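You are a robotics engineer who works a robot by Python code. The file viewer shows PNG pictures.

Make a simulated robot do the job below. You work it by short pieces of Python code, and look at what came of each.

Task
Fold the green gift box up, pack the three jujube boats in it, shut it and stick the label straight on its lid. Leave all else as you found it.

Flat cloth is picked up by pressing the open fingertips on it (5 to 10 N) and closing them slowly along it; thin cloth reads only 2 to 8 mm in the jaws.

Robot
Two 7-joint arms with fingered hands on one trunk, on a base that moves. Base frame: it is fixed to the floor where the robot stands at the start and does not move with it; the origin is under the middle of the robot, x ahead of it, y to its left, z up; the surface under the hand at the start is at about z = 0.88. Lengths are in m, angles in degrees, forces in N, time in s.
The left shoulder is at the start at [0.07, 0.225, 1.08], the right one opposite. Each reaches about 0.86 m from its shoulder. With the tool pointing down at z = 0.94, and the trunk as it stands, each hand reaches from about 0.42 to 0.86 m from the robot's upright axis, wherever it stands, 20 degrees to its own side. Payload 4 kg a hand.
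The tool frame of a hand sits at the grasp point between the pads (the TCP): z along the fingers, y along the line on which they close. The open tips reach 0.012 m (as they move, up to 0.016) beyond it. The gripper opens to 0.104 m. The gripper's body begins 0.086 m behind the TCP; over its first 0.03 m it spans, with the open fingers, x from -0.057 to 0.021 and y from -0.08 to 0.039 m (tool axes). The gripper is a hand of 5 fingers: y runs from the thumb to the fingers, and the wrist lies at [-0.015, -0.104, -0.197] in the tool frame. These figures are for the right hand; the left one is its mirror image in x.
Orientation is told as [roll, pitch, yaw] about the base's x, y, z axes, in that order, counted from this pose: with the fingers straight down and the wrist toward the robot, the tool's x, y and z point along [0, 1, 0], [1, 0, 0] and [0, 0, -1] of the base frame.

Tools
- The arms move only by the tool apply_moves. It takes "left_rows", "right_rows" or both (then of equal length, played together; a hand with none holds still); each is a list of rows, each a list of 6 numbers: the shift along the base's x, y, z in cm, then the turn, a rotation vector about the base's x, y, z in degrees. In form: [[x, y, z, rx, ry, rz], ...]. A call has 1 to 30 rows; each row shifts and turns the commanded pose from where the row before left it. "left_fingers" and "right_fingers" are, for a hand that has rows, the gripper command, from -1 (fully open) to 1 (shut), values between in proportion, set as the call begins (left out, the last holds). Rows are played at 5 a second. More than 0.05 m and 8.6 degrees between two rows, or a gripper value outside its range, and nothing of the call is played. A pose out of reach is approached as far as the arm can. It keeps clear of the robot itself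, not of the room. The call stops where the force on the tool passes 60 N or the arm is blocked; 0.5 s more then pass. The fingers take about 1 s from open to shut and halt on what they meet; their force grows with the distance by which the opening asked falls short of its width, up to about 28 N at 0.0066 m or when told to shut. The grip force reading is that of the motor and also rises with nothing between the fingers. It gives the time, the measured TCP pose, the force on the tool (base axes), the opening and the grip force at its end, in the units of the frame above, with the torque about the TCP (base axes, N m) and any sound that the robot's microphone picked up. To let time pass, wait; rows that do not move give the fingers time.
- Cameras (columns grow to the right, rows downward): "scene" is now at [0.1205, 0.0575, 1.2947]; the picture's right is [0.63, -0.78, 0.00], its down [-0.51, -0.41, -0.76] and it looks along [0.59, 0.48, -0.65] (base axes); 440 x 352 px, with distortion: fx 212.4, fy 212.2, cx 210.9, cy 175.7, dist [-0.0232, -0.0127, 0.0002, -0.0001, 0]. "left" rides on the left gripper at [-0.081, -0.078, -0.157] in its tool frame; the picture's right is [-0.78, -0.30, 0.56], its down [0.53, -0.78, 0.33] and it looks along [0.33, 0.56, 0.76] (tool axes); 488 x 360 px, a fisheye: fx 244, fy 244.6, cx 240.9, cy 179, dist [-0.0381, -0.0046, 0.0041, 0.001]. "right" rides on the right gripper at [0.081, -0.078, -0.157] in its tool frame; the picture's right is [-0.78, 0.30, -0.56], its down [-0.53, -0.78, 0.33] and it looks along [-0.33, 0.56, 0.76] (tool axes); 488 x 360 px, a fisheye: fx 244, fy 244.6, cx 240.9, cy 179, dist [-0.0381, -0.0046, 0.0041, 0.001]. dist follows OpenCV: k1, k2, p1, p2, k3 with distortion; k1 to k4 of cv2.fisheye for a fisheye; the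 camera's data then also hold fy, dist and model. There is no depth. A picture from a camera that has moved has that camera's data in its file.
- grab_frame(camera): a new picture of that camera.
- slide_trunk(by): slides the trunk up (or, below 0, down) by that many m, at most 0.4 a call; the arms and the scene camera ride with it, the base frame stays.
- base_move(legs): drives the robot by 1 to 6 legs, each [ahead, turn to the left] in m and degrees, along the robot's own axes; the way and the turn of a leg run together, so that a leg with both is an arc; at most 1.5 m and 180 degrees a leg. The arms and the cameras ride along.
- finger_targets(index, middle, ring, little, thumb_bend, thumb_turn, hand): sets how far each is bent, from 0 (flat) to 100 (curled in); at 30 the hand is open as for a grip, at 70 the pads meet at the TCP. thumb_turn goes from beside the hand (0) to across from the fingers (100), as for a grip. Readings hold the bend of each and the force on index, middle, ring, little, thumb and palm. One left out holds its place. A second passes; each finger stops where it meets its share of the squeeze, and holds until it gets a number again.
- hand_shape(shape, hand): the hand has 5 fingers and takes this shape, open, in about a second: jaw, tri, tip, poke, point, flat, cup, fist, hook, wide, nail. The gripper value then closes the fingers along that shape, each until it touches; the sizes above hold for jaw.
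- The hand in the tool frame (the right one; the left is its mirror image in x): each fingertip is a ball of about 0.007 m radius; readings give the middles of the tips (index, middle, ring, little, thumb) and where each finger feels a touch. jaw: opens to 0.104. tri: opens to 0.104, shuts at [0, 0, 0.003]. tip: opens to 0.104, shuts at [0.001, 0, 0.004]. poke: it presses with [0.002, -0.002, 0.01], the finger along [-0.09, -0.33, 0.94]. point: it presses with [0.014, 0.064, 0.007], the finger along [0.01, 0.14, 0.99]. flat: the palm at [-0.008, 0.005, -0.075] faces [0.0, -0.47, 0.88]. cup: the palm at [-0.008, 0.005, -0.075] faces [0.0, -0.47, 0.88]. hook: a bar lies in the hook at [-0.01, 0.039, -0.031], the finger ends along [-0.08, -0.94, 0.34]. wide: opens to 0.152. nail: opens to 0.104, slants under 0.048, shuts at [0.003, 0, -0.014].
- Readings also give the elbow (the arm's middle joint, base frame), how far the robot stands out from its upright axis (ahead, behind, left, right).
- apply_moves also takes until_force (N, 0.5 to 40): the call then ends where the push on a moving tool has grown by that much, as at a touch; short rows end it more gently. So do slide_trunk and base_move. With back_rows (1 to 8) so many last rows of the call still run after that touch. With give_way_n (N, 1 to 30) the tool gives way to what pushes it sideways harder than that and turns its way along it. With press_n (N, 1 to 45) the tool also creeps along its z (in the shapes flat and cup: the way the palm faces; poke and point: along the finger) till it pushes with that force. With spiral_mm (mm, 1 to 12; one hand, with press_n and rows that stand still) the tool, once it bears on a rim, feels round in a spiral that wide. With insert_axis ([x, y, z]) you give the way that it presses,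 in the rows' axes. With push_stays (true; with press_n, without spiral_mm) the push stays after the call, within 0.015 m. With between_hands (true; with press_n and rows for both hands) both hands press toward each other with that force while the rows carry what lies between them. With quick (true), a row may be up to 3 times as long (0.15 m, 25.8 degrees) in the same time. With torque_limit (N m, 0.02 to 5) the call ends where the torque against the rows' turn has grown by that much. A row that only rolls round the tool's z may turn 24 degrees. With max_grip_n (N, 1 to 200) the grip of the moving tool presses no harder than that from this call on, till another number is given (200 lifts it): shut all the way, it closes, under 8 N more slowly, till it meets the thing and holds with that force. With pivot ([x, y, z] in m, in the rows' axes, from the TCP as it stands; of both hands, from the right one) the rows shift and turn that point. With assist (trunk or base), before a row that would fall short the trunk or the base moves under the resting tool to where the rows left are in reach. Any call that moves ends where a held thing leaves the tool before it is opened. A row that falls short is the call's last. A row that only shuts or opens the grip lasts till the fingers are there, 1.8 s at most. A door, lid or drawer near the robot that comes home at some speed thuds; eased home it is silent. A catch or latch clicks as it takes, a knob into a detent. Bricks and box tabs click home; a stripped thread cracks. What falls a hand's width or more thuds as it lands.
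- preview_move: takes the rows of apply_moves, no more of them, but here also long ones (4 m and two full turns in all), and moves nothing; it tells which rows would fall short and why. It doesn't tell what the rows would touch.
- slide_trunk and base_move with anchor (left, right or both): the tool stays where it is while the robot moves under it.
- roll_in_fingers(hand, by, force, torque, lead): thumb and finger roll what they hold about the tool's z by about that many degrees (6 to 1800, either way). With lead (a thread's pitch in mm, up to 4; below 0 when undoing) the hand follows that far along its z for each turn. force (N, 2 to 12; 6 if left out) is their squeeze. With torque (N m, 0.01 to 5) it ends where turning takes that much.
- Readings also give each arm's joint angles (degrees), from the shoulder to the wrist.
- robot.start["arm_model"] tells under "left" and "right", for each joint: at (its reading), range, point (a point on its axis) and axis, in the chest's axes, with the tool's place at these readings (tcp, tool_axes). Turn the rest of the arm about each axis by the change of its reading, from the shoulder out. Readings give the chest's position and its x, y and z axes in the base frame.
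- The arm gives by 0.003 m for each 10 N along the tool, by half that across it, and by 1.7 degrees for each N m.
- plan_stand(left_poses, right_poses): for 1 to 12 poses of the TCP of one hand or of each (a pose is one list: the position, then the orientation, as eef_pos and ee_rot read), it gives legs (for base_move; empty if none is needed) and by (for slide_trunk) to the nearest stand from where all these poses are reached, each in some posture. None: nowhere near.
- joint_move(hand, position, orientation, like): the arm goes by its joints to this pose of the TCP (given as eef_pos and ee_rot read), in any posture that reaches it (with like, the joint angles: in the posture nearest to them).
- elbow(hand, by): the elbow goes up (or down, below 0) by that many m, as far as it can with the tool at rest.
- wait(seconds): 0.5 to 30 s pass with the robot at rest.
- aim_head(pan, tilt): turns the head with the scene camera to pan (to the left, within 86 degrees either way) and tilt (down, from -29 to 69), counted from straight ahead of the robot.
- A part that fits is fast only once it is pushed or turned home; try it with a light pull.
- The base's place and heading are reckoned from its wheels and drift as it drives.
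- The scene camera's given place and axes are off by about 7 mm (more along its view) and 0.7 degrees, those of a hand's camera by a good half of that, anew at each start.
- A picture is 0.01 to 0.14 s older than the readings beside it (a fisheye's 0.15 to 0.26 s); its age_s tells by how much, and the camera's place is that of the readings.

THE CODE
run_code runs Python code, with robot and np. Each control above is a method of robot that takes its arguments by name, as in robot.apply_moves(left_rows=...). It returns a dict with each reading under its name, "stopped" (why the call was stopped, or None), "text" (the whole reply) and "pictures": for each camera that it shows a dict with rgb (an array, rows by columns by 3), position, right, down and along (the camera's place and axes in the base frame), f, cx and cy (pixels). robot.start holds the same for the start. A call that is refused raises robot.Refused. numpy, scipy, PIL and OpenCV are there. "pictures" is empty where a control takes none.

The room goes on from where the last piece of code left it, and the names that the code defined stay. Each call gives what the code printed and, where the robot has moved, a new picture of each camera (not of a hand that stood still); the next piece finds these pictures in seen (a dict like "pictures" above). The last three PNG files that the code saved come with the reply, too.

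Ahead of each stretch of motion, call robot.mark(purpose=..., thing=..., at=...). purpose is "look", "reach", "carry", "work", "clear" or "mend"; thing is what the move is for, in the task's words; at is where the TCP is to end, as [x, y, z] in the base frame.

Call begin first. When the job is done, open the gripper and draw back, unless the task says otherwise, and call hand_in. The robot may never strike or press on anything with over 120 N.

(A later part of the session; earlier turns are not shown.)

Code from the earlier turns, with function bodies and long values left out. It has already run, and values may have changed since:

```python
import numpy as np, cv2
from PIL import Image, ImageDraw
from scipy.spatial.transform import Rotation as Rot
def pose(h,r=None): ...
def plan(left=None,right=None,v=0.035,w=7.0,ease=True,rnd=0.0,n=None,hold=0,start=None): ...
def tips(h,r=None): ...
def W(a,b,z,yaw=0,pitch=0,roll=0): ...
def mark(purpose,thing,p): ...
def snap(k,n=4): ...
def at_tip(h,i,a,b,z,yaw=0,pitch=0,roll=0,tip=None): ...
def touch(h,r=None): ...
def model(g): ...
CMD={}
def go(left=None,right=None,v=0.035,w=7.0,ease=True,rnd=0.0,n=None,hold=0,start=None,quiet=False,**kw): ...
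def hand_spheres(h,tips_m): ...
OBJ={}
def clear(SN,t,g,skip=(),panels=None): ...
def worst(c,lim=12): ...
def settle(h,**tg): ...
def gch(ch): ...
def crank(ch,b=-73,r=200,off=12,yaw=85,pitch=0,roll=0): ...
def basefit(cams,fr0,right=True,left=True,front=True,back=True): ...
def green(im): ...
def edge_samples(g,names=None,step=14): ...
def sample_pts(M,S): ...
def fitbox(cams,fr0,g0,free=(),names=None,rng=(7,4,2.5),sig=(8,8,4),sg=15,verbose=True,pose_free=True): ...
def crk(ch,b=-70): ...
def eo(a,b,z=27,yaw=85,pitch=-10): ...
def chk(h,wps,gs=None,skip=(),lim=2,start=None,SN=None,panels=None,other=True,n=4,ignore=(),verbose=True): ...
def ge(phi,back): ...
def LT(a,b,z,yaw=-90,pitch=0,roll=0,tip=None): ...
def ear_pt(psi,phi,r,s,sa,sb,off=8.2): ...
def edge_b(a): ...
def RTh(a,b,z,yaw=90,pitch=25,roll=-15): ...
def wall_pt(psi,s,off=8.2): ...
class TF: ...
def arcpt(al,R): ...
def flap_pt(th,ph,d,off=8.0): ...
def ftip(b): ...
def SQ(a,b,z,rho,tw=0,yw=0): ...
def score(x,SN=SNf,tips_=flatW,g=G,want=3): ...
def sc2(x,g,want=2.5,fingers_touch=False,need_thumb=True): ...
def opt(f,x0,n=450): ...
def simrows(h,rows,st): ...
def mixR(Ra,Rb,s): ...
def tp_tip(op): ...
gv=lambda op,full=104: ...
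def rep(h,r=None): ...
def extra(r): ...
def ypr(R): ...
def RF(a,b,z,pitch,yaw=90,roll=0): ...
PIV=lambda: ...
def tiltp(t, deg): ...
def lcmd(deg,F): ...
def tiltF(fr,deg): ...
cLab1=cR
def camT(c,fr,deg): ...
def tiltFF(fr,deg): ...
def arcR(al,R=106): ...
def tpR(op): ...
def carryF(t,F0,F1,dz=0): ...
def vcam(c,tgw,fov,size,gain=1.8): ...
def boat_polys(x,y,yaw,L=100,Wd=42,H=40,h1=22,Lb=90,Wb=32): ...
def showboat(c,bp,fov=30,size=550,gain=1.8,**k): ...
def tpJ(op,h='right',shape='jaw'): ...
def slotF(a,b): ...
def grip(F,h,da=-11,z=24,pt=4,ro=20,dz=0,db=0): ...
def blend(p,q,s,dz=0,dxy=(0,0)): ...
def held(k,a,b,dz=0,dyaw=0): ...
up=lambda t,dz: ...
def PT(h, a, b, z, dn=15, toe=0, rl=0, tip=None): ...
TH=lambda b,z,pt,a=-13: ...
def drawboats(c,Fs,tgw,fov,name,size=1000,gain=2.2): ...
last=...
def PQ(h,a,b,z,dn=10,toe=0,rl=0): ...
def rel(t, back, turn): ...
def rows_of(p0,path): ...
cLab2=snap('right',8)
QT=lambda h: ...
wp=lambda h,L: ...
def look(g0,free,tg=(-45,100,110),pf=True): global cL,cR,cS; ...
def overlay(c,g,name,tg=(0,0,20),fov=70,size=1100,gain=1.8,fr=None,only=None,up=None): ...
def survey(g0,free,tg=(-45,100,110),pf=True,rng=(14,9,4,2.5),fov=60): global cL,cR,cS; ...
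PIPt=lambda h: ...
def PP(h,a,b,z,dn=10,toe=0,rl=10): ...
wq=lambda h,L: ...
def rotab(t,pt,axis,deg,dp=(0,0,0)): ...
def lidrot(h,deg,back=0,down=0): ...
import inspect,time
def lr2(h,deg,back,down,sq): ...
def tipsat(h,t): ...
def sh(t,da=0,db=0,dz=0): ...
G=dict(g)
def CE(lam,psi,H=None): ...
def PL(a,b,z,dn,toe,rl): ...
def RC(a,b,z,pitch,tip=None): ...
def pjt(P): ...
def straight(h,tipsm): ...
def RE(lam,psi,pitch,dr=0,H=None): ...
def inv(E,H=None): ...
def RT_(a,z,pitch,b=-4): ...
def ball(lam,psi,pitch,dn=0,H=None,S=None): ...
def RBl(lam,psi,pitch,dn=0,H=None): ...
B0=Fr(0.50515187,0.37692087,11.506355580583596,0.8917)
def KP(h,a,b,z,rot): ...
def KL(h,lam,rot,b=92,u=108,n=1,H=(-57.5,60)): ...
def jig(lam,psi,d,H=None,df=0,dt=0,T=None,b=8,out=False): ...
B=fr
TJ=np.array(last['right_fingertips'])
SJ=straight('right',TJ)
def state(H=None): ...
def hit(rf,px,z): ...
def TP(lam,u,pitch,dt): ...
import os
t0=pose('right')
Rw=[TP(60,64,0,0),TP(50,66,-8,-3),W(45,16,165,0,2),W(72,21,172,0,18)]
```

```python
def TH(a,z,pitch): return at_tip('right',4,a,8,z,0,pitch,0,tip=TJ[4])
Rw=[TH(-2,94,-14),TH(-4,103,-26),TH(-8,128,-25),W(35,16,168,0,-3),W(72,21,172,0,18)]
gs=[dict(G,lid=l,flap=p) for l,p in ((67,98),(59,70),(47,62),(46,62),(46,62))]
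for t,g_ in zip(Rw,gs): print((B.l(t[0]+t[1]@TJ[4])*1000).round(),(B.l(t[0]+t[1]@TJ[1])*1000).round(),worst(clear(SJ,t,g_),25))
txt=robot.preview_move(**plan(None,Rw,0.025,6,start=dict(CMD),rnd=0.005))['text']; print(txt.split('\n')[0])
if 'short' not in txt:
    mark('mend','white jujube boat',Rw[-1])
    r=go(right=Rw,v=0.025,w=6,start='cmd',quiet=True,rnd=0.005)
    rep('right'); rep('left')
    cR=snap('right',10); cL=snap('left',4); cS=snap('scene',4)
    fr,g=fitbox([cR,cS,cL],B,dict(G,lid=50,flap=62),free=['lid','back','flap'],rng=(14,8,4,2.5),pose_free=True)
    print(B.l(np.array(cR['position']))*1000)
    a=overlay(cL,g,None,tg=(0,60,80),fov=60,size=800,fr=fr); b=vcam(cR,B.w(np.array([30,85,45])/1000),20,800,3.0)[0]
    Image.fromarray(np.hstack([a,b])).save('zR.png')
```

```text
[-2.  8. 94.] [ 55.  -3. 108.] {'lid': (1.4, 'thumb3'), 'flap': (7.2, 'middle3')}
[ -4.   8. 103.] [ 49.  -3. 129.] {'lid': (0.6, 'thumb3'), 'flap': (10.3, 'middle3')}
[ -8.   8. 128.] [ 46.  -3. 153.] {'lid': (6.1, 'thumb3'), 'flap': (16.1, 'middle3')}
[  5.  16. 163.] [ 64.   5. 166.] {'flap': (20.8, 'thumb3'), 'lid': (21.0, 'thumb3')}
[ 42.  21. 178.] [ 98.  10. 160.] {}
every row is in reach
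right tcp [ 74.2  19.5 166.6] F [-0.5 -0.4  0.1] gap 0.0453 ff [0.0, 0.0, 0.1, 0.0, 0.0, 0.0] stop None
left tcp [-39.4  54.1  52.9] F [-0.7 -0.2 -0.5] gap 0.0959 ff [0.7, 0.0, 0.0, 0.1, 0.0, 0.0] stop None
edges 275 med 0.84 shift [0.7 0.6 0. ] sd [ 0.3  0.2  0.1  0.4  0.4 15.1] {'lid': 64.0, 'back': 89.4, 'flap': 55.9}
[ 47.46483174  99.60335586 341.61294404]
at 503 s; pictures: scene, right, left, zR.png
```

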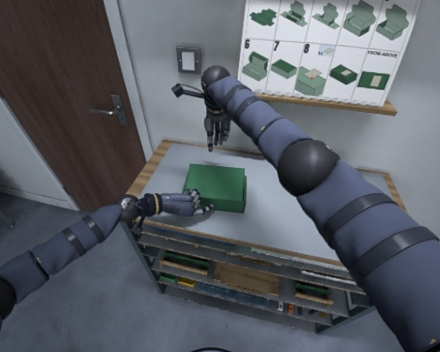

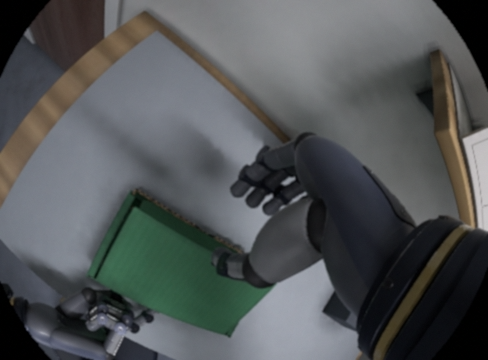

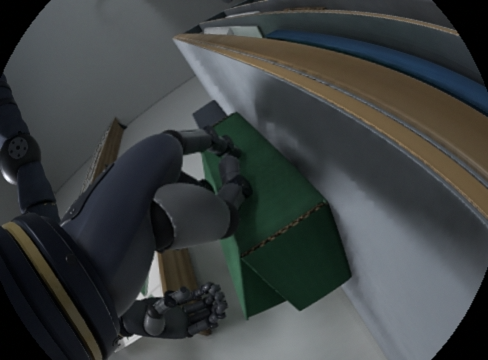

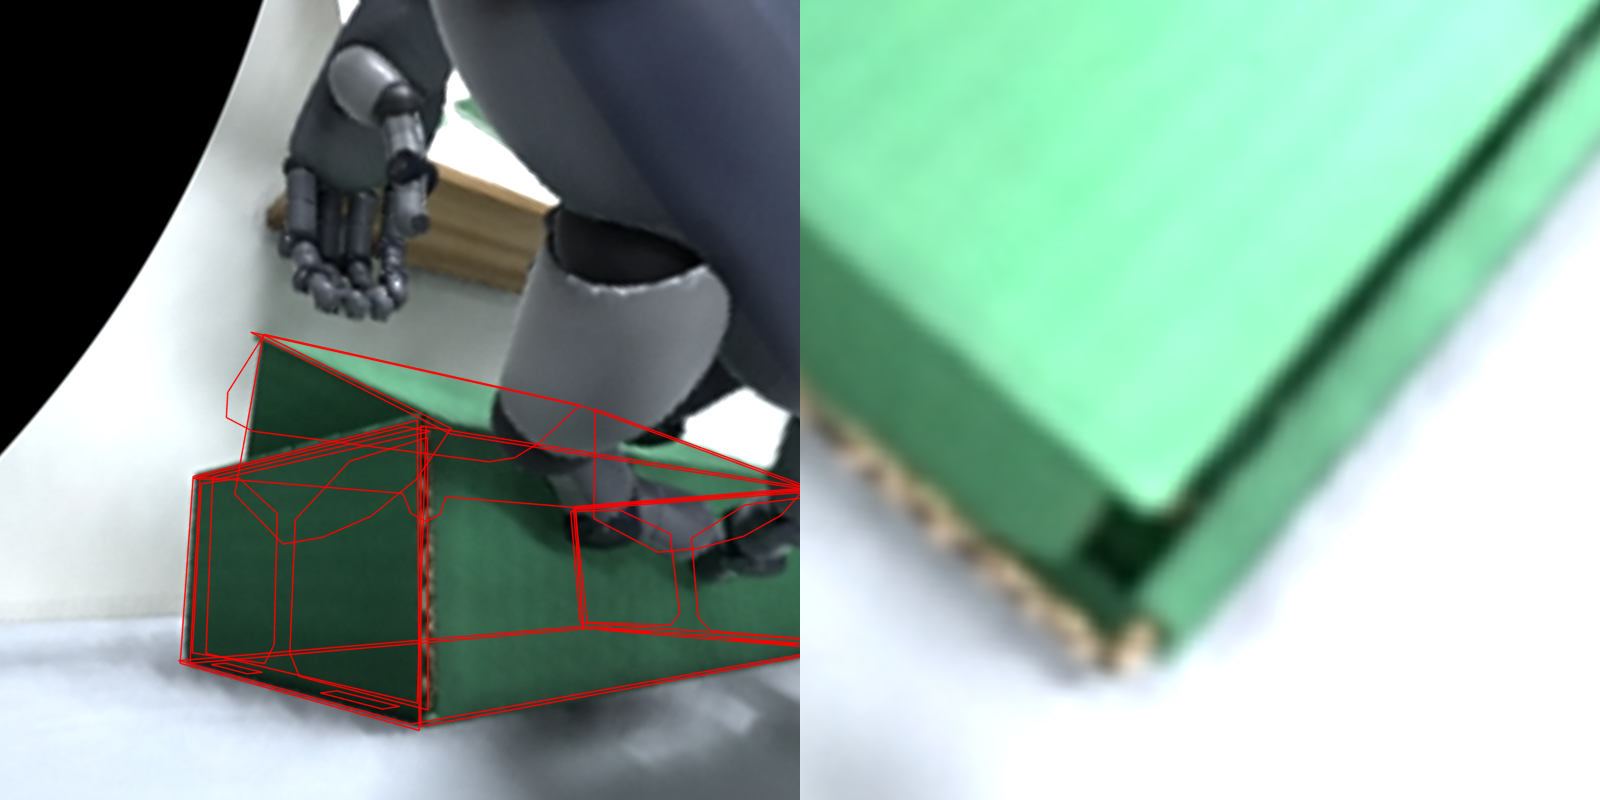

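```python
B=fr; HH=np.array([-58.6,60.0]); G.update(lid=66,back=88.5,flap=101)
t0=pose('right'); CMD['right']=t0
JP=[(64.5,93,33,0,-5),(64.5,103,33,1.6,-2),(58,97,33.5,1.6,-2.5),(50,90,34.5,1.3,-3),(42,85,35,1.2,-3),(35,81,36,1.2,-3)]
ws=[jig(l,p,d,out=True,df=df,dt=dt) for l,p,d,df,dt in JP]
pre=(ws[0][0]-ws[0][1][:,2]*0.03+B.R@np.array([0.003,0,0]),ws[0][1])
print(worst(clear(SJ,pre,G),15),worst(clear(SJ,ws[0],G),15))
end=[jig(34,62,38,df=0,dt=-4,out=True),jig(34,50,38,df=-3,dt=-10,out=True)]
ok=chk('right',[pre,ws[0]],G,SN=SJ,lim=2)
txt=robot.preview_move(**plan(None,[pre]+ws+end,0.02,6,start=dict(CMD)))['text']; print(txt.split('\n')[0])
if ok and 'short' not in txt:
    mark('mend','tuck flap of the green gift box',ws[0])
    r=go(right=[pre,ws[0]],v=0.02,w=5,start='cmd',quiet=True,rnd=0.008)
    r=go(right=ws[1:4],v=0.007,w=3,start='cmd',quiet=True,until_force=10)
    rep('right'); rep('left'); print(touch('right'),touch('left')); print(state())
```

```text
(64.5, 93, 33) Pf [62.  80.6] Pt [  7.8 106.1] u 80 pitch 24.7 E [62.2 60.8]
(64.5, 103, 33) Pf [55.3 77.3] Pt [-0.6 98.8] u 69 pitch 20.5 E [53.7 58.1]
(58, 97, 33.5) Pf [55.8 91.5] Pt [ -1.8 107.9] u 74 pitch 15.4 E [58.2 72.8]
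(50, 90, 34.5) Pf [ 54.  109.5] Pt [ -5.  119.3] u 79 pitch 8.9 E [60.3 92.7]
(42, 85, 35) Pf [ 48.  127.1] Pt [-11.8 128.4] u 82 pitch 0.7 E [ 57.5 112.4]
(35, 81, 36) Pf [ 40.7 141.5] Pt [-18.9 135.9] u 85 pitch -5.9 E [ 51.9 129.3]
{} {'flap': (6.0, 'middle3'), 'lid': (7.7, 'thumb3'), 'front': (14.4, 'index3')}
(34, 62, 38) Pf [ 42.6 156.2] Pt [-16.1 144.5] u 94 pitch -11.8 E [ 55.2 147.6]
(34, 50, 38) Pf [ 40.8 167.2] Pt [-17.4 153.2] u 100 pitch -14.0 E [ 55.2 158.3]
clear {'flap': (6.0, 'middle3', 1), 'lid': (7.7, 'thumb3', 1)}
every row is in reach
right tcp [ 25.6   8.1 120. ] F [2.1 0.2 0.3] gap 0.0448 ff [0.1, 2.3, 0.1, 0.0, 0.0, 0.0] stop None
left tcp [-42.   53.6  54.1] F [-2.   0.1 -0.7] gap 0.0 ff [2.0, 0.0, 0.1, 0.0, 0.0, 0.0] stop None
[(1, 'box', [51.5, -5.9, 104.1], 'rel', [-3.3, -3.1, -6.9])] [(0, 'box', [-62.1, -0.6, 31.2], 'rel', [5.4, -0.2, -0.1])]
{}
at 506 s; pictures: scene, right, left
```

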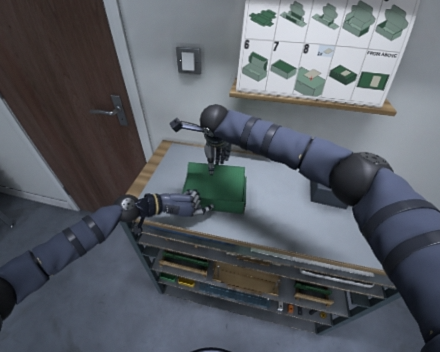

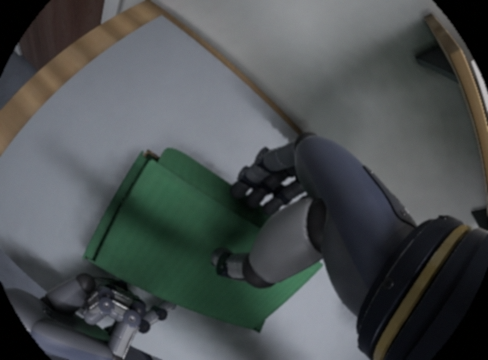

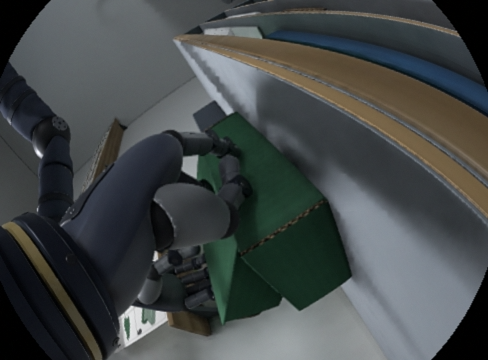

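```python
cR=snap('right',4); cL=snap('left',4); cS=snap('scene',4)
fr,g=fitbox([cR,cS,cL],B,dict(G,lid=53,flap=86),free=['lid','back','flap'],rng=(10,6,4,2.5),pose_free=True)
a=overlay(cL,g,None,tg=(0,60,70),fov=60,size=800,fr=fr); b=overlay(cR,g,None,tg=(20,50,90),fov=60,size=800,fr=fr)
Image.fromarray(np.hstack([a,b])).save('zLR.png')
```

```text
edges 248 med 0.81 shift [-3.5 -1.2 -0.2] sd [0.3 0.2 0.1 0.5 0.4 0.4] {'lid': 51.1, 'back': 90.0, 'flap': 82.3}
at 506 s; pictures: zLR.png
```

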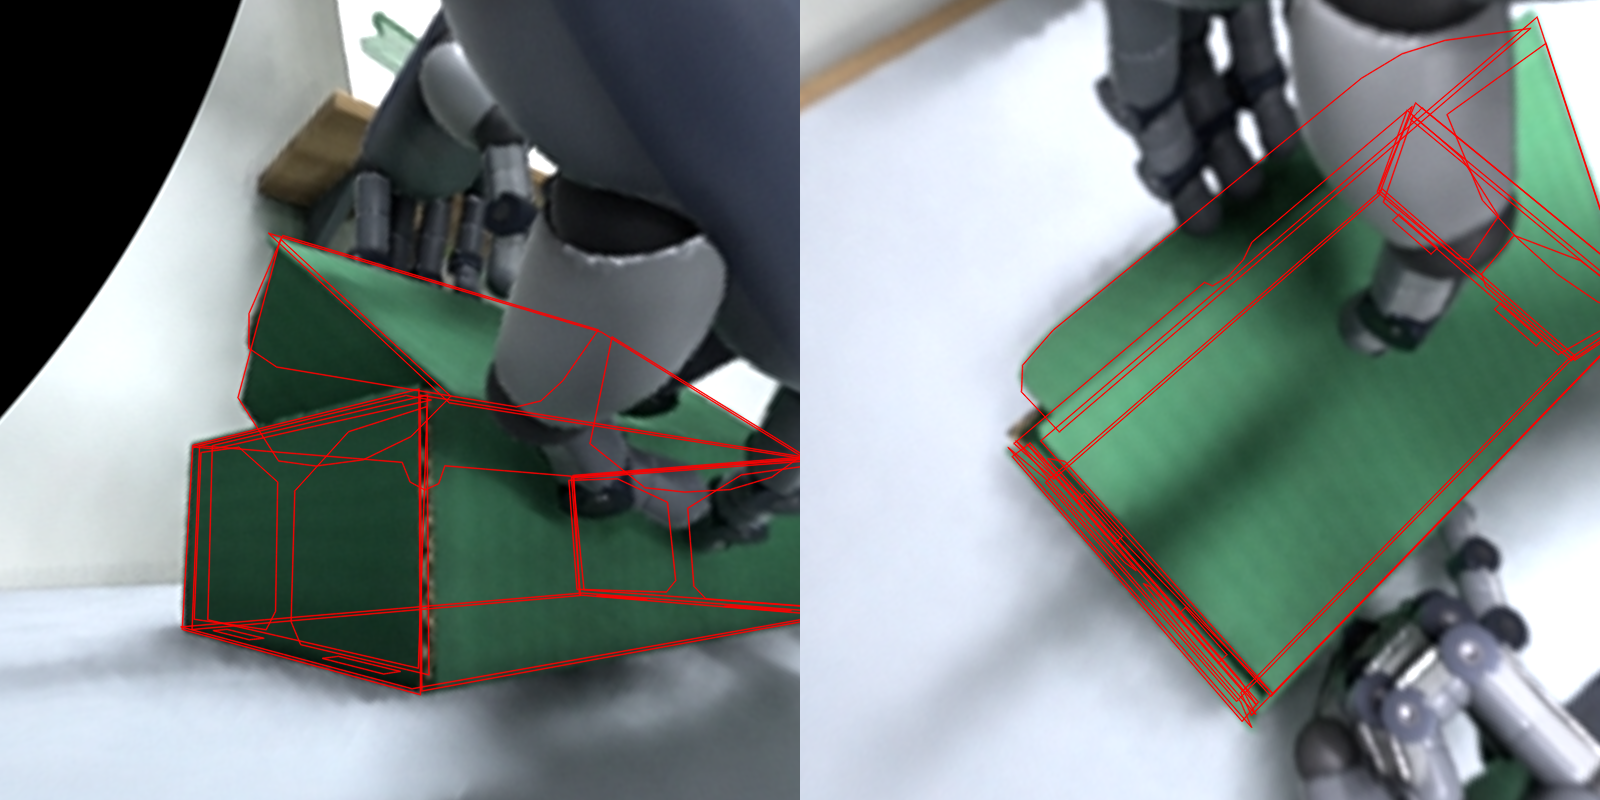

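```python
HH=np.array([-60.0,60.0])
ws=[jig(l,p,d,df=1.5,dt=-4) for l,p,d in [(43,87,35),(35,85,36)]]
end=[jig(35,64,38,df=0,dt=-5),jig(35,50,38,df=-3,dt=-12),W(50,20,192,0,5),W(80,21,186,0,20)]
for t in end[1:]: print(worst(clear(SJ,t,dict(G,lid=35,flap=62)),25))
mark('mend','lid of the green gift box',ws[-1])
r=go(right=ws,v=0.008,w=3,start='cmd',quiet=True,until_force=8)
rep('right'); rep('left'); print(touch('right'))
cL=snap('left',2); Image.fromarray(vcam(cL,B.w(np.array([0,60,70])/1000),60,700,1.8)[0]).save('zL.png')
r=go(right=end,v=0.02,w=6,start='cmd',quiet=True,rnd=0.005)
cR=snap('right',10); cL=snap('left',4); cS=snap('scene',4)
fr,g=fitbox([cR,cS,cL],B,dict(G,lid=42,flap=62),free=['lid','back','flap','wL'],rng=(14,8,4,2.5),pose_free=True)
print(B.l(np.array(cR['position']))*1000)
a=overlay(cL,g,None,tg=(0,60,80),fov=60,size=800,fr=fr); b=vcam(cR,B.w(np.array([30,85,45])/1000),20,800,3.0)[0]
Image.fromarray(np.hstack([a,b])).save('zR.png')
```

```text
{'flap': (11.2, 'index3'), 'lid': (12.2, 'thumb3')}
{}
{}
right tcp [  7.5   8.3 142.7] F [ 0.4 -0.1  0.3] gap 0.0449 ff [0.0, 0.1, 0.0, 0.0, 0.0, 0.0] stop None
left tcp [-41.6  53.8  54.3] F [-1.7 -1.2  0.2] gap 0.096 ff [1.0, 0.0, 0.0, 0.0, 0.0, 0.0] stop None
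None
edges 256 med 0.64 shift [-0.1 -2.5 -0.5] sd [0.3 0.1 0.1 0.5 0.4 0.9 0.6] {'lid': 48.4, 'back': 89.1, 'flap': 54.0, 'wL': 86.6}
[ 50.91129285 100.70907251 364.51086659]
at 510 s; pictures: scene, right, left, zL.png, zR.png
```

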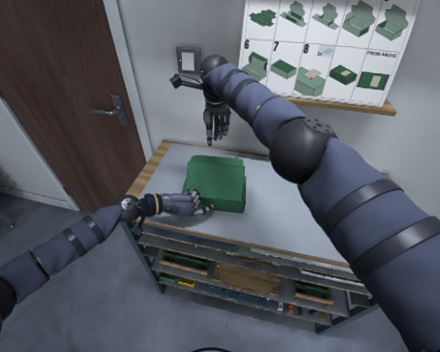

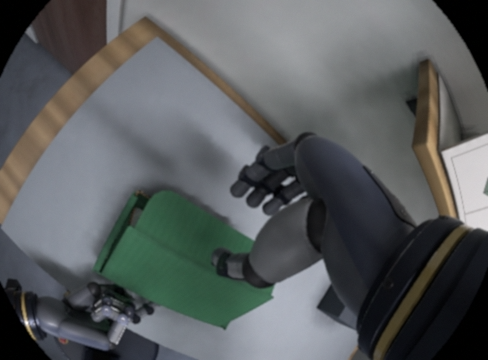

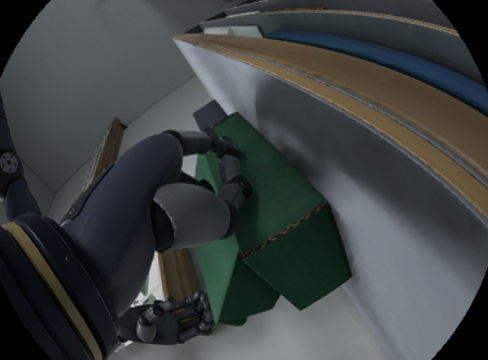

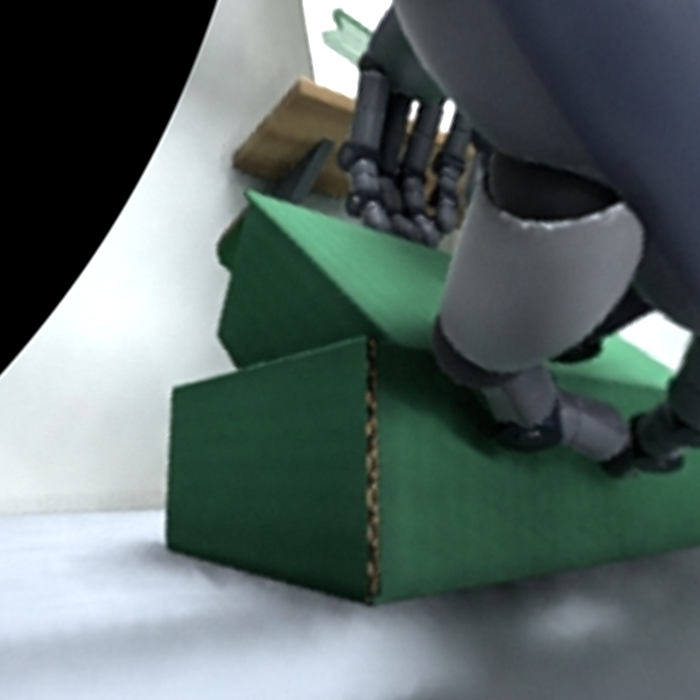

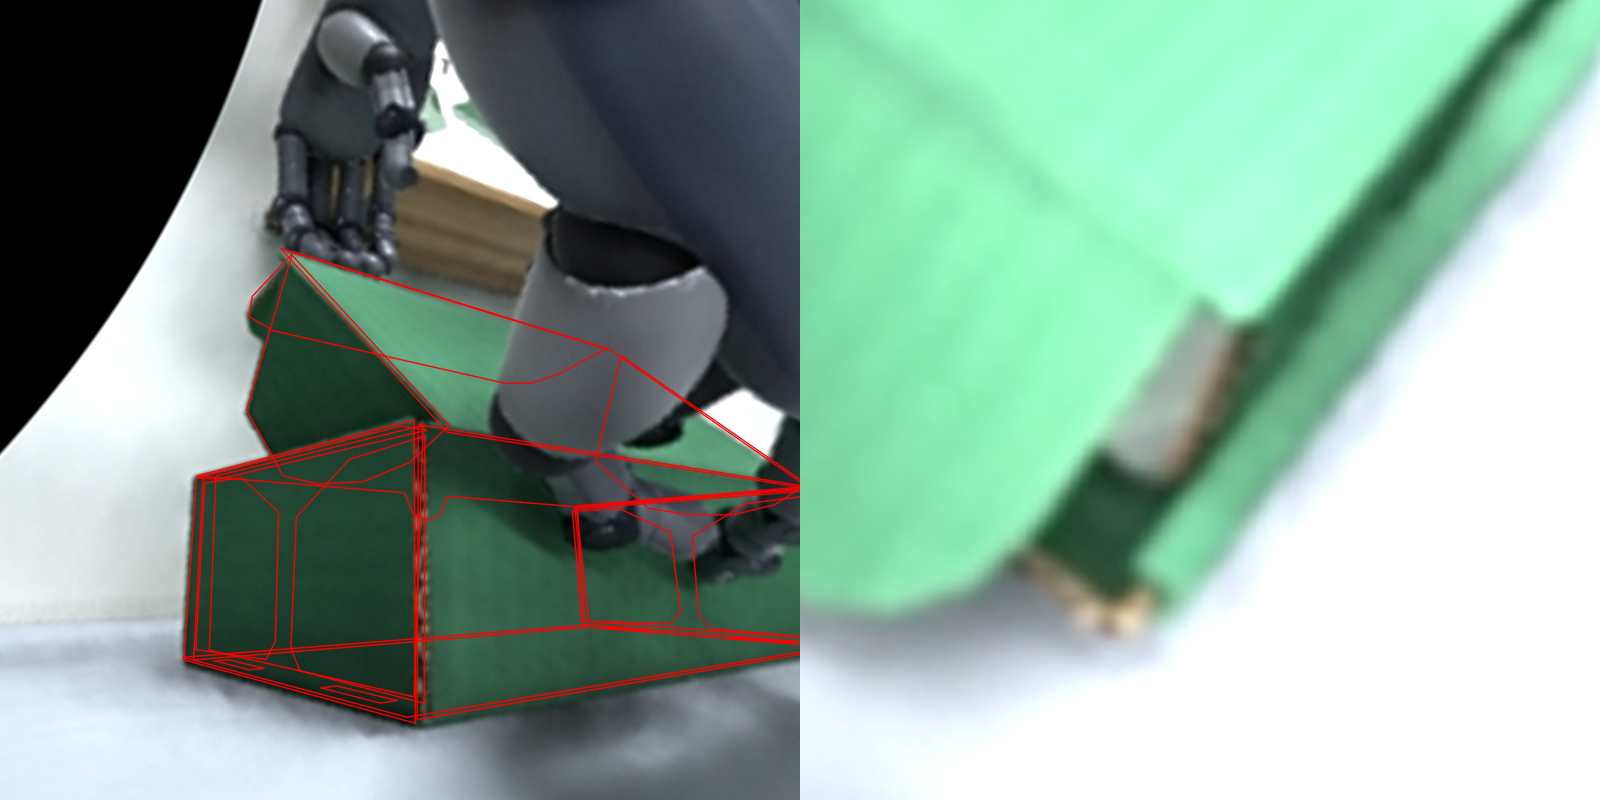

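```python
Bp=B; B=fr; G.update(lid=g['lid'],back=g['back'],flap=g['flap'],wL=86.5)
cR=snap('right',16)
im,pj,rf=vcam(cR,B.w(np.array([35,88,33])/1000),11,1000,2.6)
im0=im.copy()
for a_ in range(10,61,10):
    P=pj(np.array([B.w(np.array([a_,b_,33])/1000) for b_ in (70,78)])); cv2.line(im,tuple(P[0].astype(int)),tuple(P[1].astype(int)),(255,0,0),1); cv2.putText(im,'a%d'%a_,tuple(P[0].astype(int)),0,0.6,(255,0,0))
for b_ in (80,85,90,95,100):
    P=pj(np.array([B.w(np.array([a_,b_,33])/1000) for a_ in (44,66)])); cv2.line(im,tuple(P[0].astype(int)),tuple(P[1].astype(int)),(255,0,255),1); cv2.putText(im,'%d'%b_,tuple(P[1].astype(int)),0,0.6,(255,0,255))
Image.fromarray(im).save('zR.png'); print(B.l(np.array(cR['position']))*1000)
for k in ('wL','flap'):
    P=np.array(model(G)[k]); print(k,(P*(1000 if np.abs(P).max()<1 else 1)).round(1).tolist())
```

```text
[ 50.20426335 103.60109993 364.51086659]
wL [[-57.5, 91.1, 58.8], [-44.4, 92.0, 51.9], [-26.9, 92.8, 49.0], [-6.3, 93.6, 50.3], [13.0, 94.2, 54.4], [40.3, 94.2, 79.4], [18.5, 91.1, 128.3]]
flap [[23.8, 87.5, 132.5], [54.6, 87.5, 126.3], [68.3, 82.0, 123.5], [74.2, 68.0, 122.3], [74.2, -68.0, 122.3], [68.3, -82.0, 123.5], [54.6, -87.5, 126.3], [23.8, -87.5, 132.5]]
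at 510 s; pictures: zR.png
```

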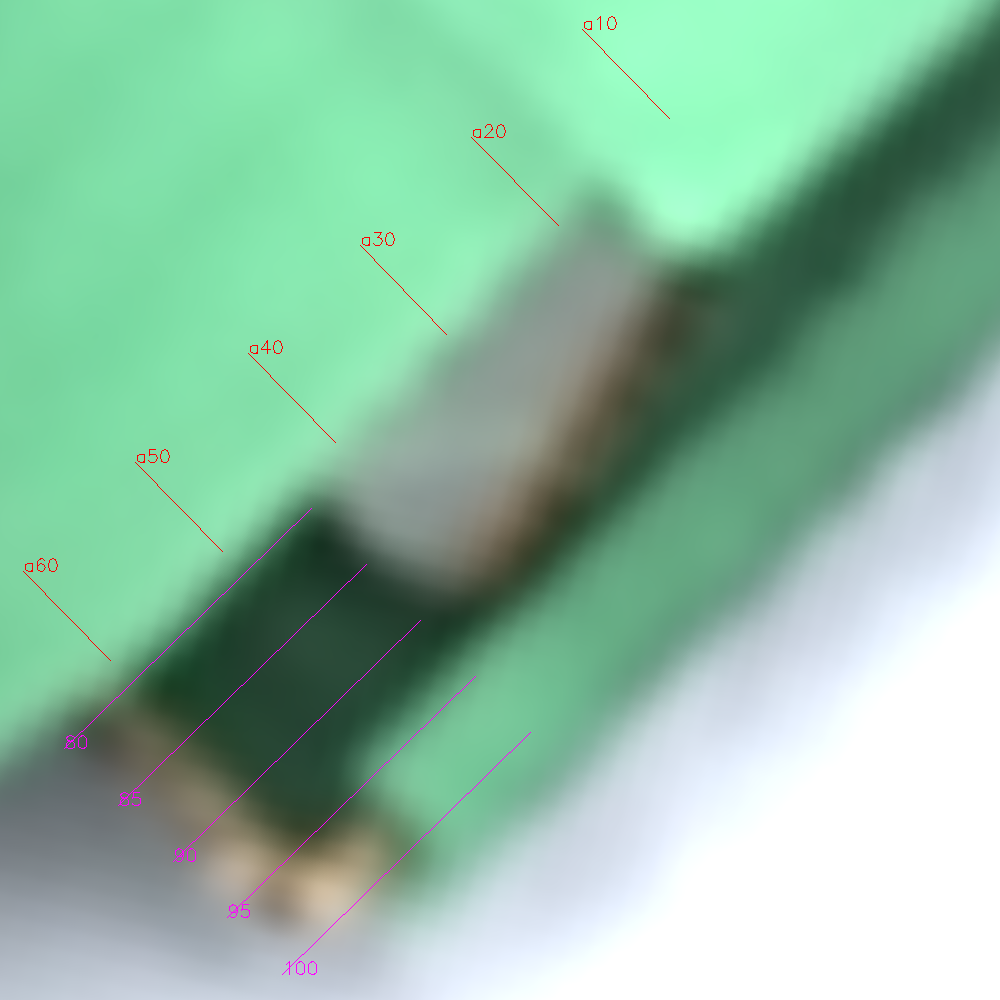

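```python
def pointL(tipsm):
    S,N=hand_spheres('left',tipsm); S=S.copy(); sc=1000 if np.abs(S).max()>1 else 1; t=np.array(tipsm[0])
    mc=np.array([-0.007,0.031,-0.075]); pip=np.array([-0.0115,0.0515,-0.042]); dip=np.array([-0.0133,0.0598,-0.019])
    for nm,(p,q,r0,r1) in {'index1':(mc,pip,.010,.009),'index2':(pip,dip,.009,.008),'index3':(dip,t,.008,.007)}.items():
        ix=np.where(N==nm)[0]; s=np.linspace(0,1,len(ix))[:,None]; S[ix,:3]=(p*(1-s)+q*s)*sc; S[ix,3]=(r0*(1-s[:,0])+r1*s[:,0])*sc
    return S,N
tl0=np.array(last['left_fingertips'][0]); SL=pointL(last['left_fingertips'])
print(SL[0][SL[1]=='palm'].round(0)[::6])
keep=~np.char.startswith(SL[1].astype(str),'thumb'); SLn=(SL[0][keep],SL[1][keep])
def LT(a,b,z,yaw,pitch,roll): return at_tip('left',0,a,b,z,yaw,pitch,roll,tip=tl0)
def score(SN,t,g_):
    S,N=SN; m=N!='palm'; c1=clear((S[m],N[m]),t,g_); c2=clear((S[~m],N[~m]),t,g_)
    o={k:v for k,v in c1.items() if k not in('white','yellow','red','base')}
    for k,v in c2.items():
        if k in o and v[0]+7<o[k][0]: o[k]=(round(v[0]+7,1),'palm')
    k=min(o,key=lambda k:o[k][0]); return o[k][0],k,o[k][1]
out={}
for nm,SN,g_ in (('as is',SL,G),('thumb out',SLn,G),('as is,33',SL,dict(G,lid=34)),('thumb out,33',SLn,dict(G,lid=34))):
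    res=[]
    for yaw in (-60,-75,-90,-105,-120):
        for pitch in (-30,-20,-10,0,10):
            for roll in (-30,-20,-10,0,10,20,30):
                s=min(score(SN,LT(33,b_,40,yaw,pitch,roll),g_) for b_ in (71,54)); res.append((s,yaw,pitch,roll))
    res.sort(key=lambda x:-x[0][0]); out[nm]=res; print(nm); 
    for x in res[:7]: print('  ',x)
```

```text
[[ -13.   33.  -80.   13.]
 [ -10.    2.  -99.   15.]
 [  -7.  -29. -118.   16.]
 [   8.   25.  -87.   14.]
 [   9.   -7. -106.   15.]
 [   9.  -40. -125.   17.]
 [  27.   12.  -95.   14.]
 [  25.  -19. -113.   16.]
 [  46.   26.  -88.   13.]
 [  41.   -7. -106.   15.]
 [  37.  -40. -125.   17.]]
as is
   ((2.3, 'flap', 'palm'), -120, 10, -30)
   ((-0.3, 'wL', 'thumb2'), -105, 10, -30)
   ((-0.5, 'flap', 'palm'), -105, 0, -20)
   ((-0.8, 'front', 'thumb3'), -120, 0, -30)
   ((-0.9, 'iL', 'thumb3'), -105, 0, -30)
   ((-1.1, 'flap', 'palm'), -120, 0, -20)
   ((-1.5, 'wL', 'thumb3'), -90, 0, -30)
thumb out
   ((5.1, 'flap', 'palm'), -120, -10, -10)
   ((5.0, 'front', 'index2'), -105, -10, -20)
   ((4.6, 'front', 'index2'), -120, -20, -10)
   ((3.6, 'front', 'index2'), -120, -10, -20)
   ((2.6, 'front', 'index2'), -105, -20, -20)
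   ((2.3, 'flap', 'palm'), -120, 10, -30)
   ((1.9, 'front', 'index2'), -105, 0, -30)
as is,33
   ((6.3, 'iL', 'thumb3'), -120, 10, -20)
   ((5.9, 'iL', 'thumb3'), -120, 10, -10)
   ((5.6, 'iL', 'thumb3'), -105, 10, -10)
   ((5.2, 'iL', 'thumb3'), -105, 10, -20)
   ((4.5, 'flap', 'palm'), -120, 10, 0)
   ((4.1, 'front', 'index2'), -120, 10, -30)
   ((3.7, 'flap', 'palm'), -105, 10, 0)
thumb out,33
   ((10.6, 'front', 'middle1'), -120, 10, -10)
   ((9.2, 'front', 'middle1'), -120, 0, -10)
   ((8.9, 'front', 'index2'), -120, 10, -20)
   ((7.9, 'front', 'index2'), -120, -10, -10)
   ((7.9, 'wL', 'index1'), -120, 0, 0)
   ((7.7, 'front', 'middle1'), -105, 10, -10)
   ((7.0, 'front', 'middle1'), -105, 10, -20)
at 510 s; pictures: none, as the robot has not moved
```

```python
Fd,hs=OBJ['disp']; print(Fd.o,Fd.yaw,hs)
tg=np.array([0.69,-0.015,0.955])
ims=[]
for c in (cLab1,cLab2):
    o=np.array(c['position']); print(o.round(3),np.linalg.norm(o-tg)); ims.append(vcam(c,tg,np.degrees(2*np.arctan(0.12/np.linalg.norm(o-tg))),900,1.6)[0])
Image.fromarray(np.hstack(ims)).save('zLab.png')
Image.open('sheet.png').convert('RGB').save('y1.png')
```

```text
[ 0.66039447 -0.01484278  0.889     ] 0.8655329145679753 [62.5        60.05418631 36.        ]
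[ 0.617 -0.088  1.073] 0.1570139898132191
[0.424 0.089 1.024] 0.293961475786391
at 510 s; pictures: zLab.png, y1.png
```

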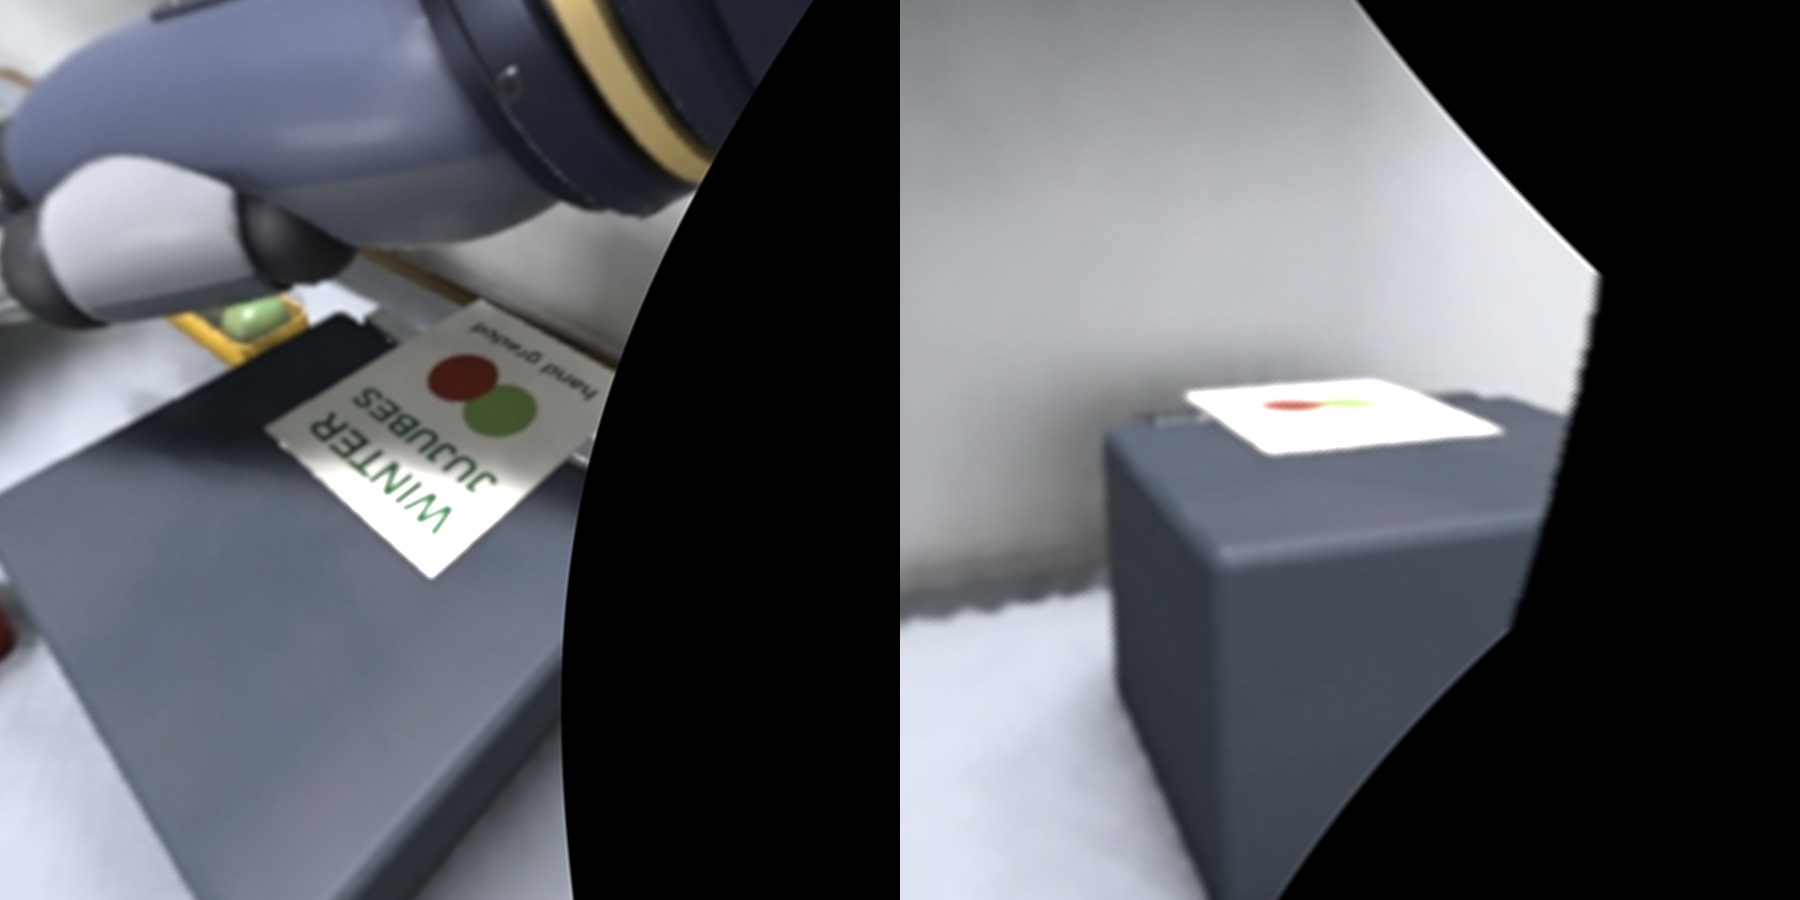

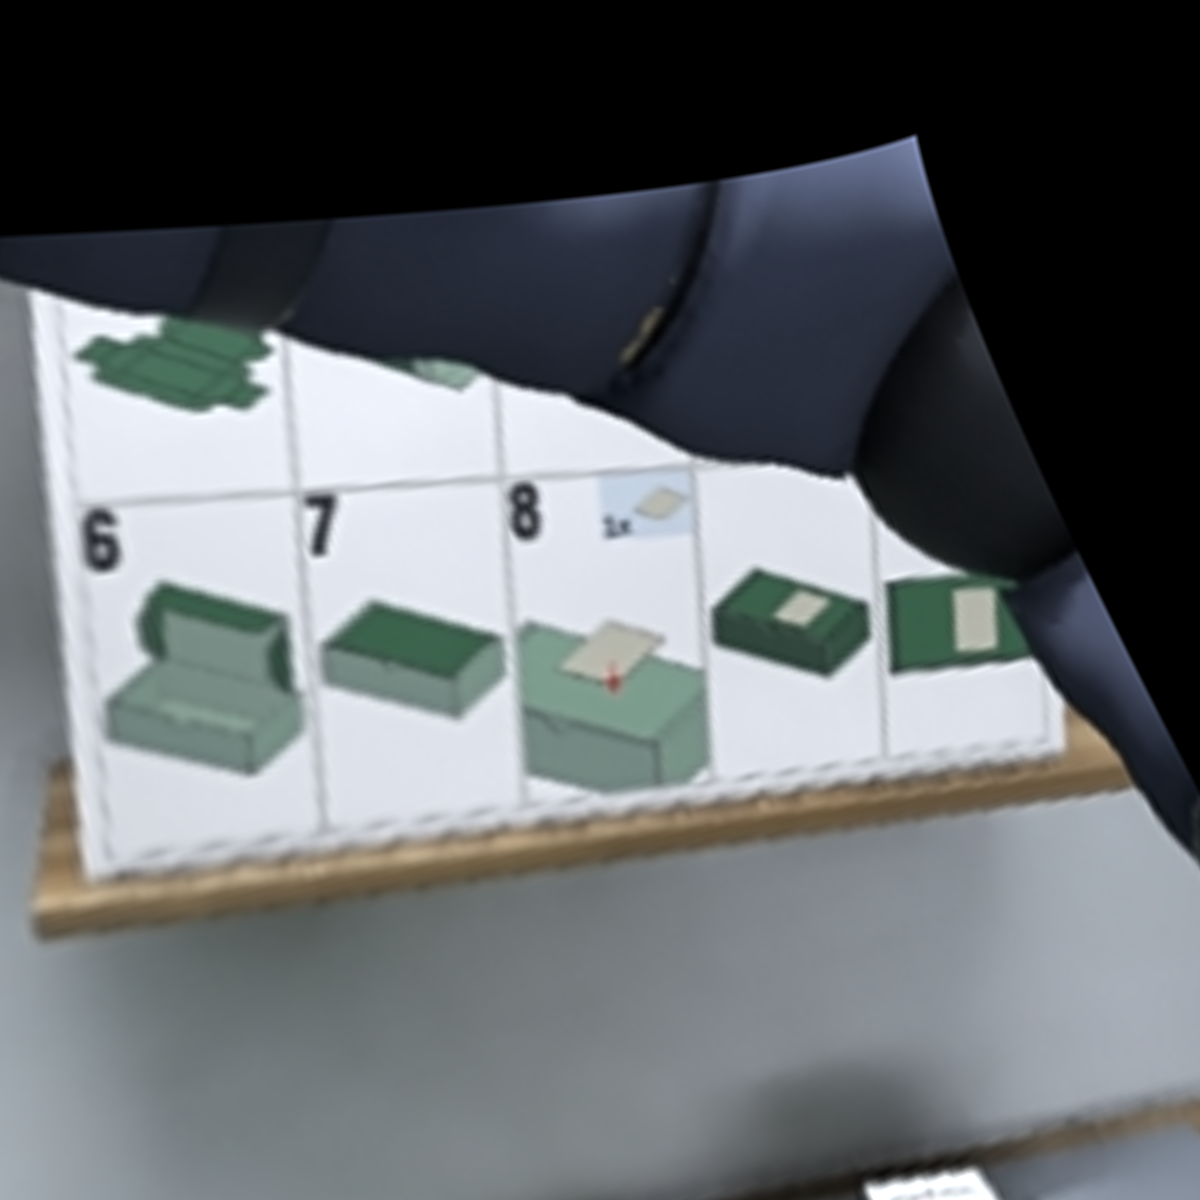

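```python
R00=np.array([[0,1,0],[1,0,0],[0,0,-1.]]).T
def rpy(t): return list(np.round(t[0],4))+list(Rot.from_matrix(t[1]@R00.T).as_euler('xyz',degrees=True).round(2))
print(rpy(pose('left')),last['left_ee_rot'])
for att in [(-105,-10,-20),(-120,-10,-10),(-105,-20,-20),(-90,-10,-25),(-95,-10,-20)]:
    Lp=[LT(33,71,40,*att),LT(32,54,40,*att)]; t=Lp[0]
    wr=t[0]+t[1]@np.array([0.015,-0.104,-0.197]); cam=t[0]+t[1]@np.array([-0.081,-0.078,-0.157])
    print(att,[score(SLn,x,G) for x in Lp],'wrist',wr.round(3),'cam',(B.l(cam)*1000).round())
    r=robot.plan_stand(left_poses=[[float(v) for v in rpy(x)] for x in Lp],right_poses=[[float(v) for v in rpy(jig(50,60,38))],[float(v) for v in rpy(jig(66,104,32))]]); print('   ',r['text'][:400])
print([l for l in last['text'].split('\n') if 'robot x' in l or 'stands out' in l or 'trunk' in l])
Ft,ht=OBJ['table']; print(Ft.o,Ft.yaw,ht)
```

```text
[np.float64(0.4637), np.float64(0.4237), np.float64(0.9459), np.float64(75.4), np.float64(8.8), np.float64(-101.2)] [75.4, 8.8, -101.2]
(-105, -10, -20) [(5.0, 'front', 'index2'), (5.0, 'front', 'middle1')] wrist [0.644 0.636 1.075] cam [ 67. 236. 183.]
    legs: [[0.0, 45.0], [0.3182, 0.0], [0.0, -75.0]]
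by: -0.1
(-120, -10, -10) [(6.2, 'wL', 'index1'), (4.8, 'flap', 'middle1')] wrist [0.659 0.614 1.088] cam [ 83. 236. 179.]
    legs: [[0.0, 45.0], [0.3182, 0.0], [0.0, -75.0]]
by: -0.1
(-105, -20, -20) [(2.6, 'front', 'index2'), (3.3, 'front', 'index2')] wrist [0.646 0.658 1.039] cam [ 73. 257. 152.]
    legs: [[0.0, 45.0], [0.3182, 0.0], [0.0, -75.0]]
by: -0.1
(-90, -10, -25) [(1.4, 'sL', 'middle1'), (-2.3, 'front', 'middle1')] wrist [0.607 0.66  1.066] cam [ 38. 239. 183.]
    legs: [[0.0, 45.0], [0.3182, 0.0], [0.0, -60.0]]
by: -0.1
(-95, -10, -20) [(1.2, 'sL', 'middle1'), (-0.8, 'front', 'middle1')] wrist [0.61  0.653 1.075] cam [ 38. 239. 183.]
    legs: [[0.0, 45.0], [0.3182, 0.0], [0.0, -60.0]]
by: -0.1
['trunk travel left (down, up): [-0.775, 0.165]', 'robot x, y, heading: [-0.093, 0.192, 17.7]', 'stands out: [0.781, 0.27, 0.493, 0.308]']
[0.60183213 0.15932078 0.839     ] 4.035107660213564 [220.         490.37139231  25.        ]
at 510 s; pictures: scene
```

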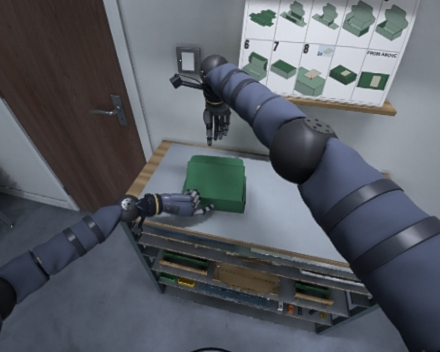

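```python
T65=np.array(tpJ(65,'right','jaw')); S65=straight('right',T65)
for roll in (-12,0,12):
    t=at_tip('right',0,39,-112.5,28,-1.5,0,roll,tip=T65[0])
    print(roll,(B.l(t[0]+t[1]@T65[4])*1000).round(),(B.l(t[0]+t[1]@np.array([0.081,-0.078,-0.157]))*1000).round(),(B.l(t[0]+t[1]@np.array([-0.015,-0.104,-0.197]))*1000).round(),worst(clear(S65,t,G),22))
print((B.l(OBJ['disp'][0].o)*1000).round(),[(B.l(Ft.w(np.array([sx*0.22,0.49,0.05])))*1000).round() for sx in (-1,1)])
```

```text
-12 [ -41. -116.   30.] [-76.  -3. 170.] [-104.  -88.  229.] {'lid': (-14.4, 'palm'), 'wR': (-10.3, 'palm'), 'sR': (-9.4, 'thumb2'), 'tR': (-8.6, 'thumb2'), 'ebR': (-6.0, 'thumb2'), 'iR': (-5.7, 'thumb2'), 'efR': (-1.5, 'index2'), 'flap': (1.2, 'palm'), 'back': (4.8, 'thumb2'), 'front': (6.9, 'index2'), 'base': (21.9, 'index3')}
0 [ -41. -116.   29.] [-76. -34. 189.] [-105. -130.  229.] {'tR': (-4.5, 'thumb2'), 'sR': (-3.7, 'thumb2'), 'ebR': (-0.2, 'thumb2'), 'wR': (0.1, 'palm'), 'lid': (0.4, 'palm'), 'iR': (1.2, 'thumb2'), 'efR': (4.7, 'index2'), 'back': (7.0, 'thumb2'), 'flap': (8.7, 'palm'), 'front': (10.9, 'index2'), 'base': (21.9, 'index3')}
12 [ -41. -116.   28.] [-77. -70. 201.] [-106. -171.  220.] {'tR': (1.4, 'thumb2'), 'sR': (2.2, 'thumb2'), 'ebR': (5.5, 'thumb2'), 'efR': (5.9, 'index3'), 'iR': (7.6, 'thumb2'), 'back': (10.2, 'thumb2'), 'wR': (12.5, 'thumb2'), 'lid': (12.9, 'thumb2'), 'front': (14.7, 'index3'), 'table': (20.2, 'middle3'), 'base': (21.9, 'index3')}
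[  79. -410.   -3.] [array([-119.,  282.,   -3.]), array([319., 237.,  -3.])]
at 510 s; pictures: none, as the robot has not moved
```

```python
def ST(b,z=28): return at_tip('right',0,37,b,z,-1.5,0,14,tip=T65[0])
CMD['right']=pose('right'); CMD['left']=pose('left'); t0=pose('right')
s0=ST(-237.5)
Rw=[(W(45,-130,195)[0],blend(t0,s0,0.5)[1]),ST(-225,120),s0]
Lw=[sh(CMD['left'],-22,8,3),sh(CMD['left'],-34,55,6)]
ok=chk('right',Rw,G,SN=S65,lim=8)&chk('left',Lw[1:],G,SN=SL,lim=8,start=Lw[0],ignore=('white','yellow','red'))
rows=[list(np.r_[B.R@np.array([0,d,0])/10,0,0,0]) for d in (40,70,70)]
txt=robot.preview_move(**plan(Lw,Rw+[ST(-57.5)],0.05,8,start=dict(CMD)))['text']; print(txt.split('\n')[0])
if ok and 'short' not in txt:
    mark('mend','green gift box',s0)
    r=go(left=Lw,right=Rw,v=0.04,w=7,start='cmd',quiet=True,rnd=0.02,right_fingers=gv(0.065,0.104))
    rep('right'); rep('left'); print(tips('right').round(1),tips('left')[0])
    cR=snap('right',4); cL=snap('left',4); cS=snap('scene',4)
    fr,g=fitbox([cR,cS,cL],B,G,free=['lid','back','flap'],rng=(6,4,2.5),pose_free=True)
    Image.fromarray(overlay(cR,G,None,tg=(10,-100,50),fov=80,size=900)).save('zR.png')
```

```text
clear {}
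clear {}
every row is in reach
right tcp [  -0.7 -244.4   27.2] F [0.  0.1 0.2] gap 0.0631 ff [0.0, 0.1, 0.0, 0.1, 0.0, 0.0] stop None
left tcp [-75.8 110.4  60.8] F [ 0.  -0.5 -1. ] gap 0.096 ff [0.0, 0.1, 0.1, 0.1, 0.0, 0.1] stop None
[[  37.8 -238.5   24.5]
 [  39.7 -255.3   20.2]
 [  38.6 -272.    19.5]
 [  40.2 -290.    29.2]
 [ -41.6 -242.2   24.9]] [-101.2   55.8   38.4]
edges 248 med 0.67 shift [ 0.7  0.1 -0.8] sd [0.2 0.2 0.1 0.7 0.5 1. ] {'lid': 44.2, 'back': 92.4, 'flap': 58.2}
at 513 s; pictures: scene, right, left, zR.png
```

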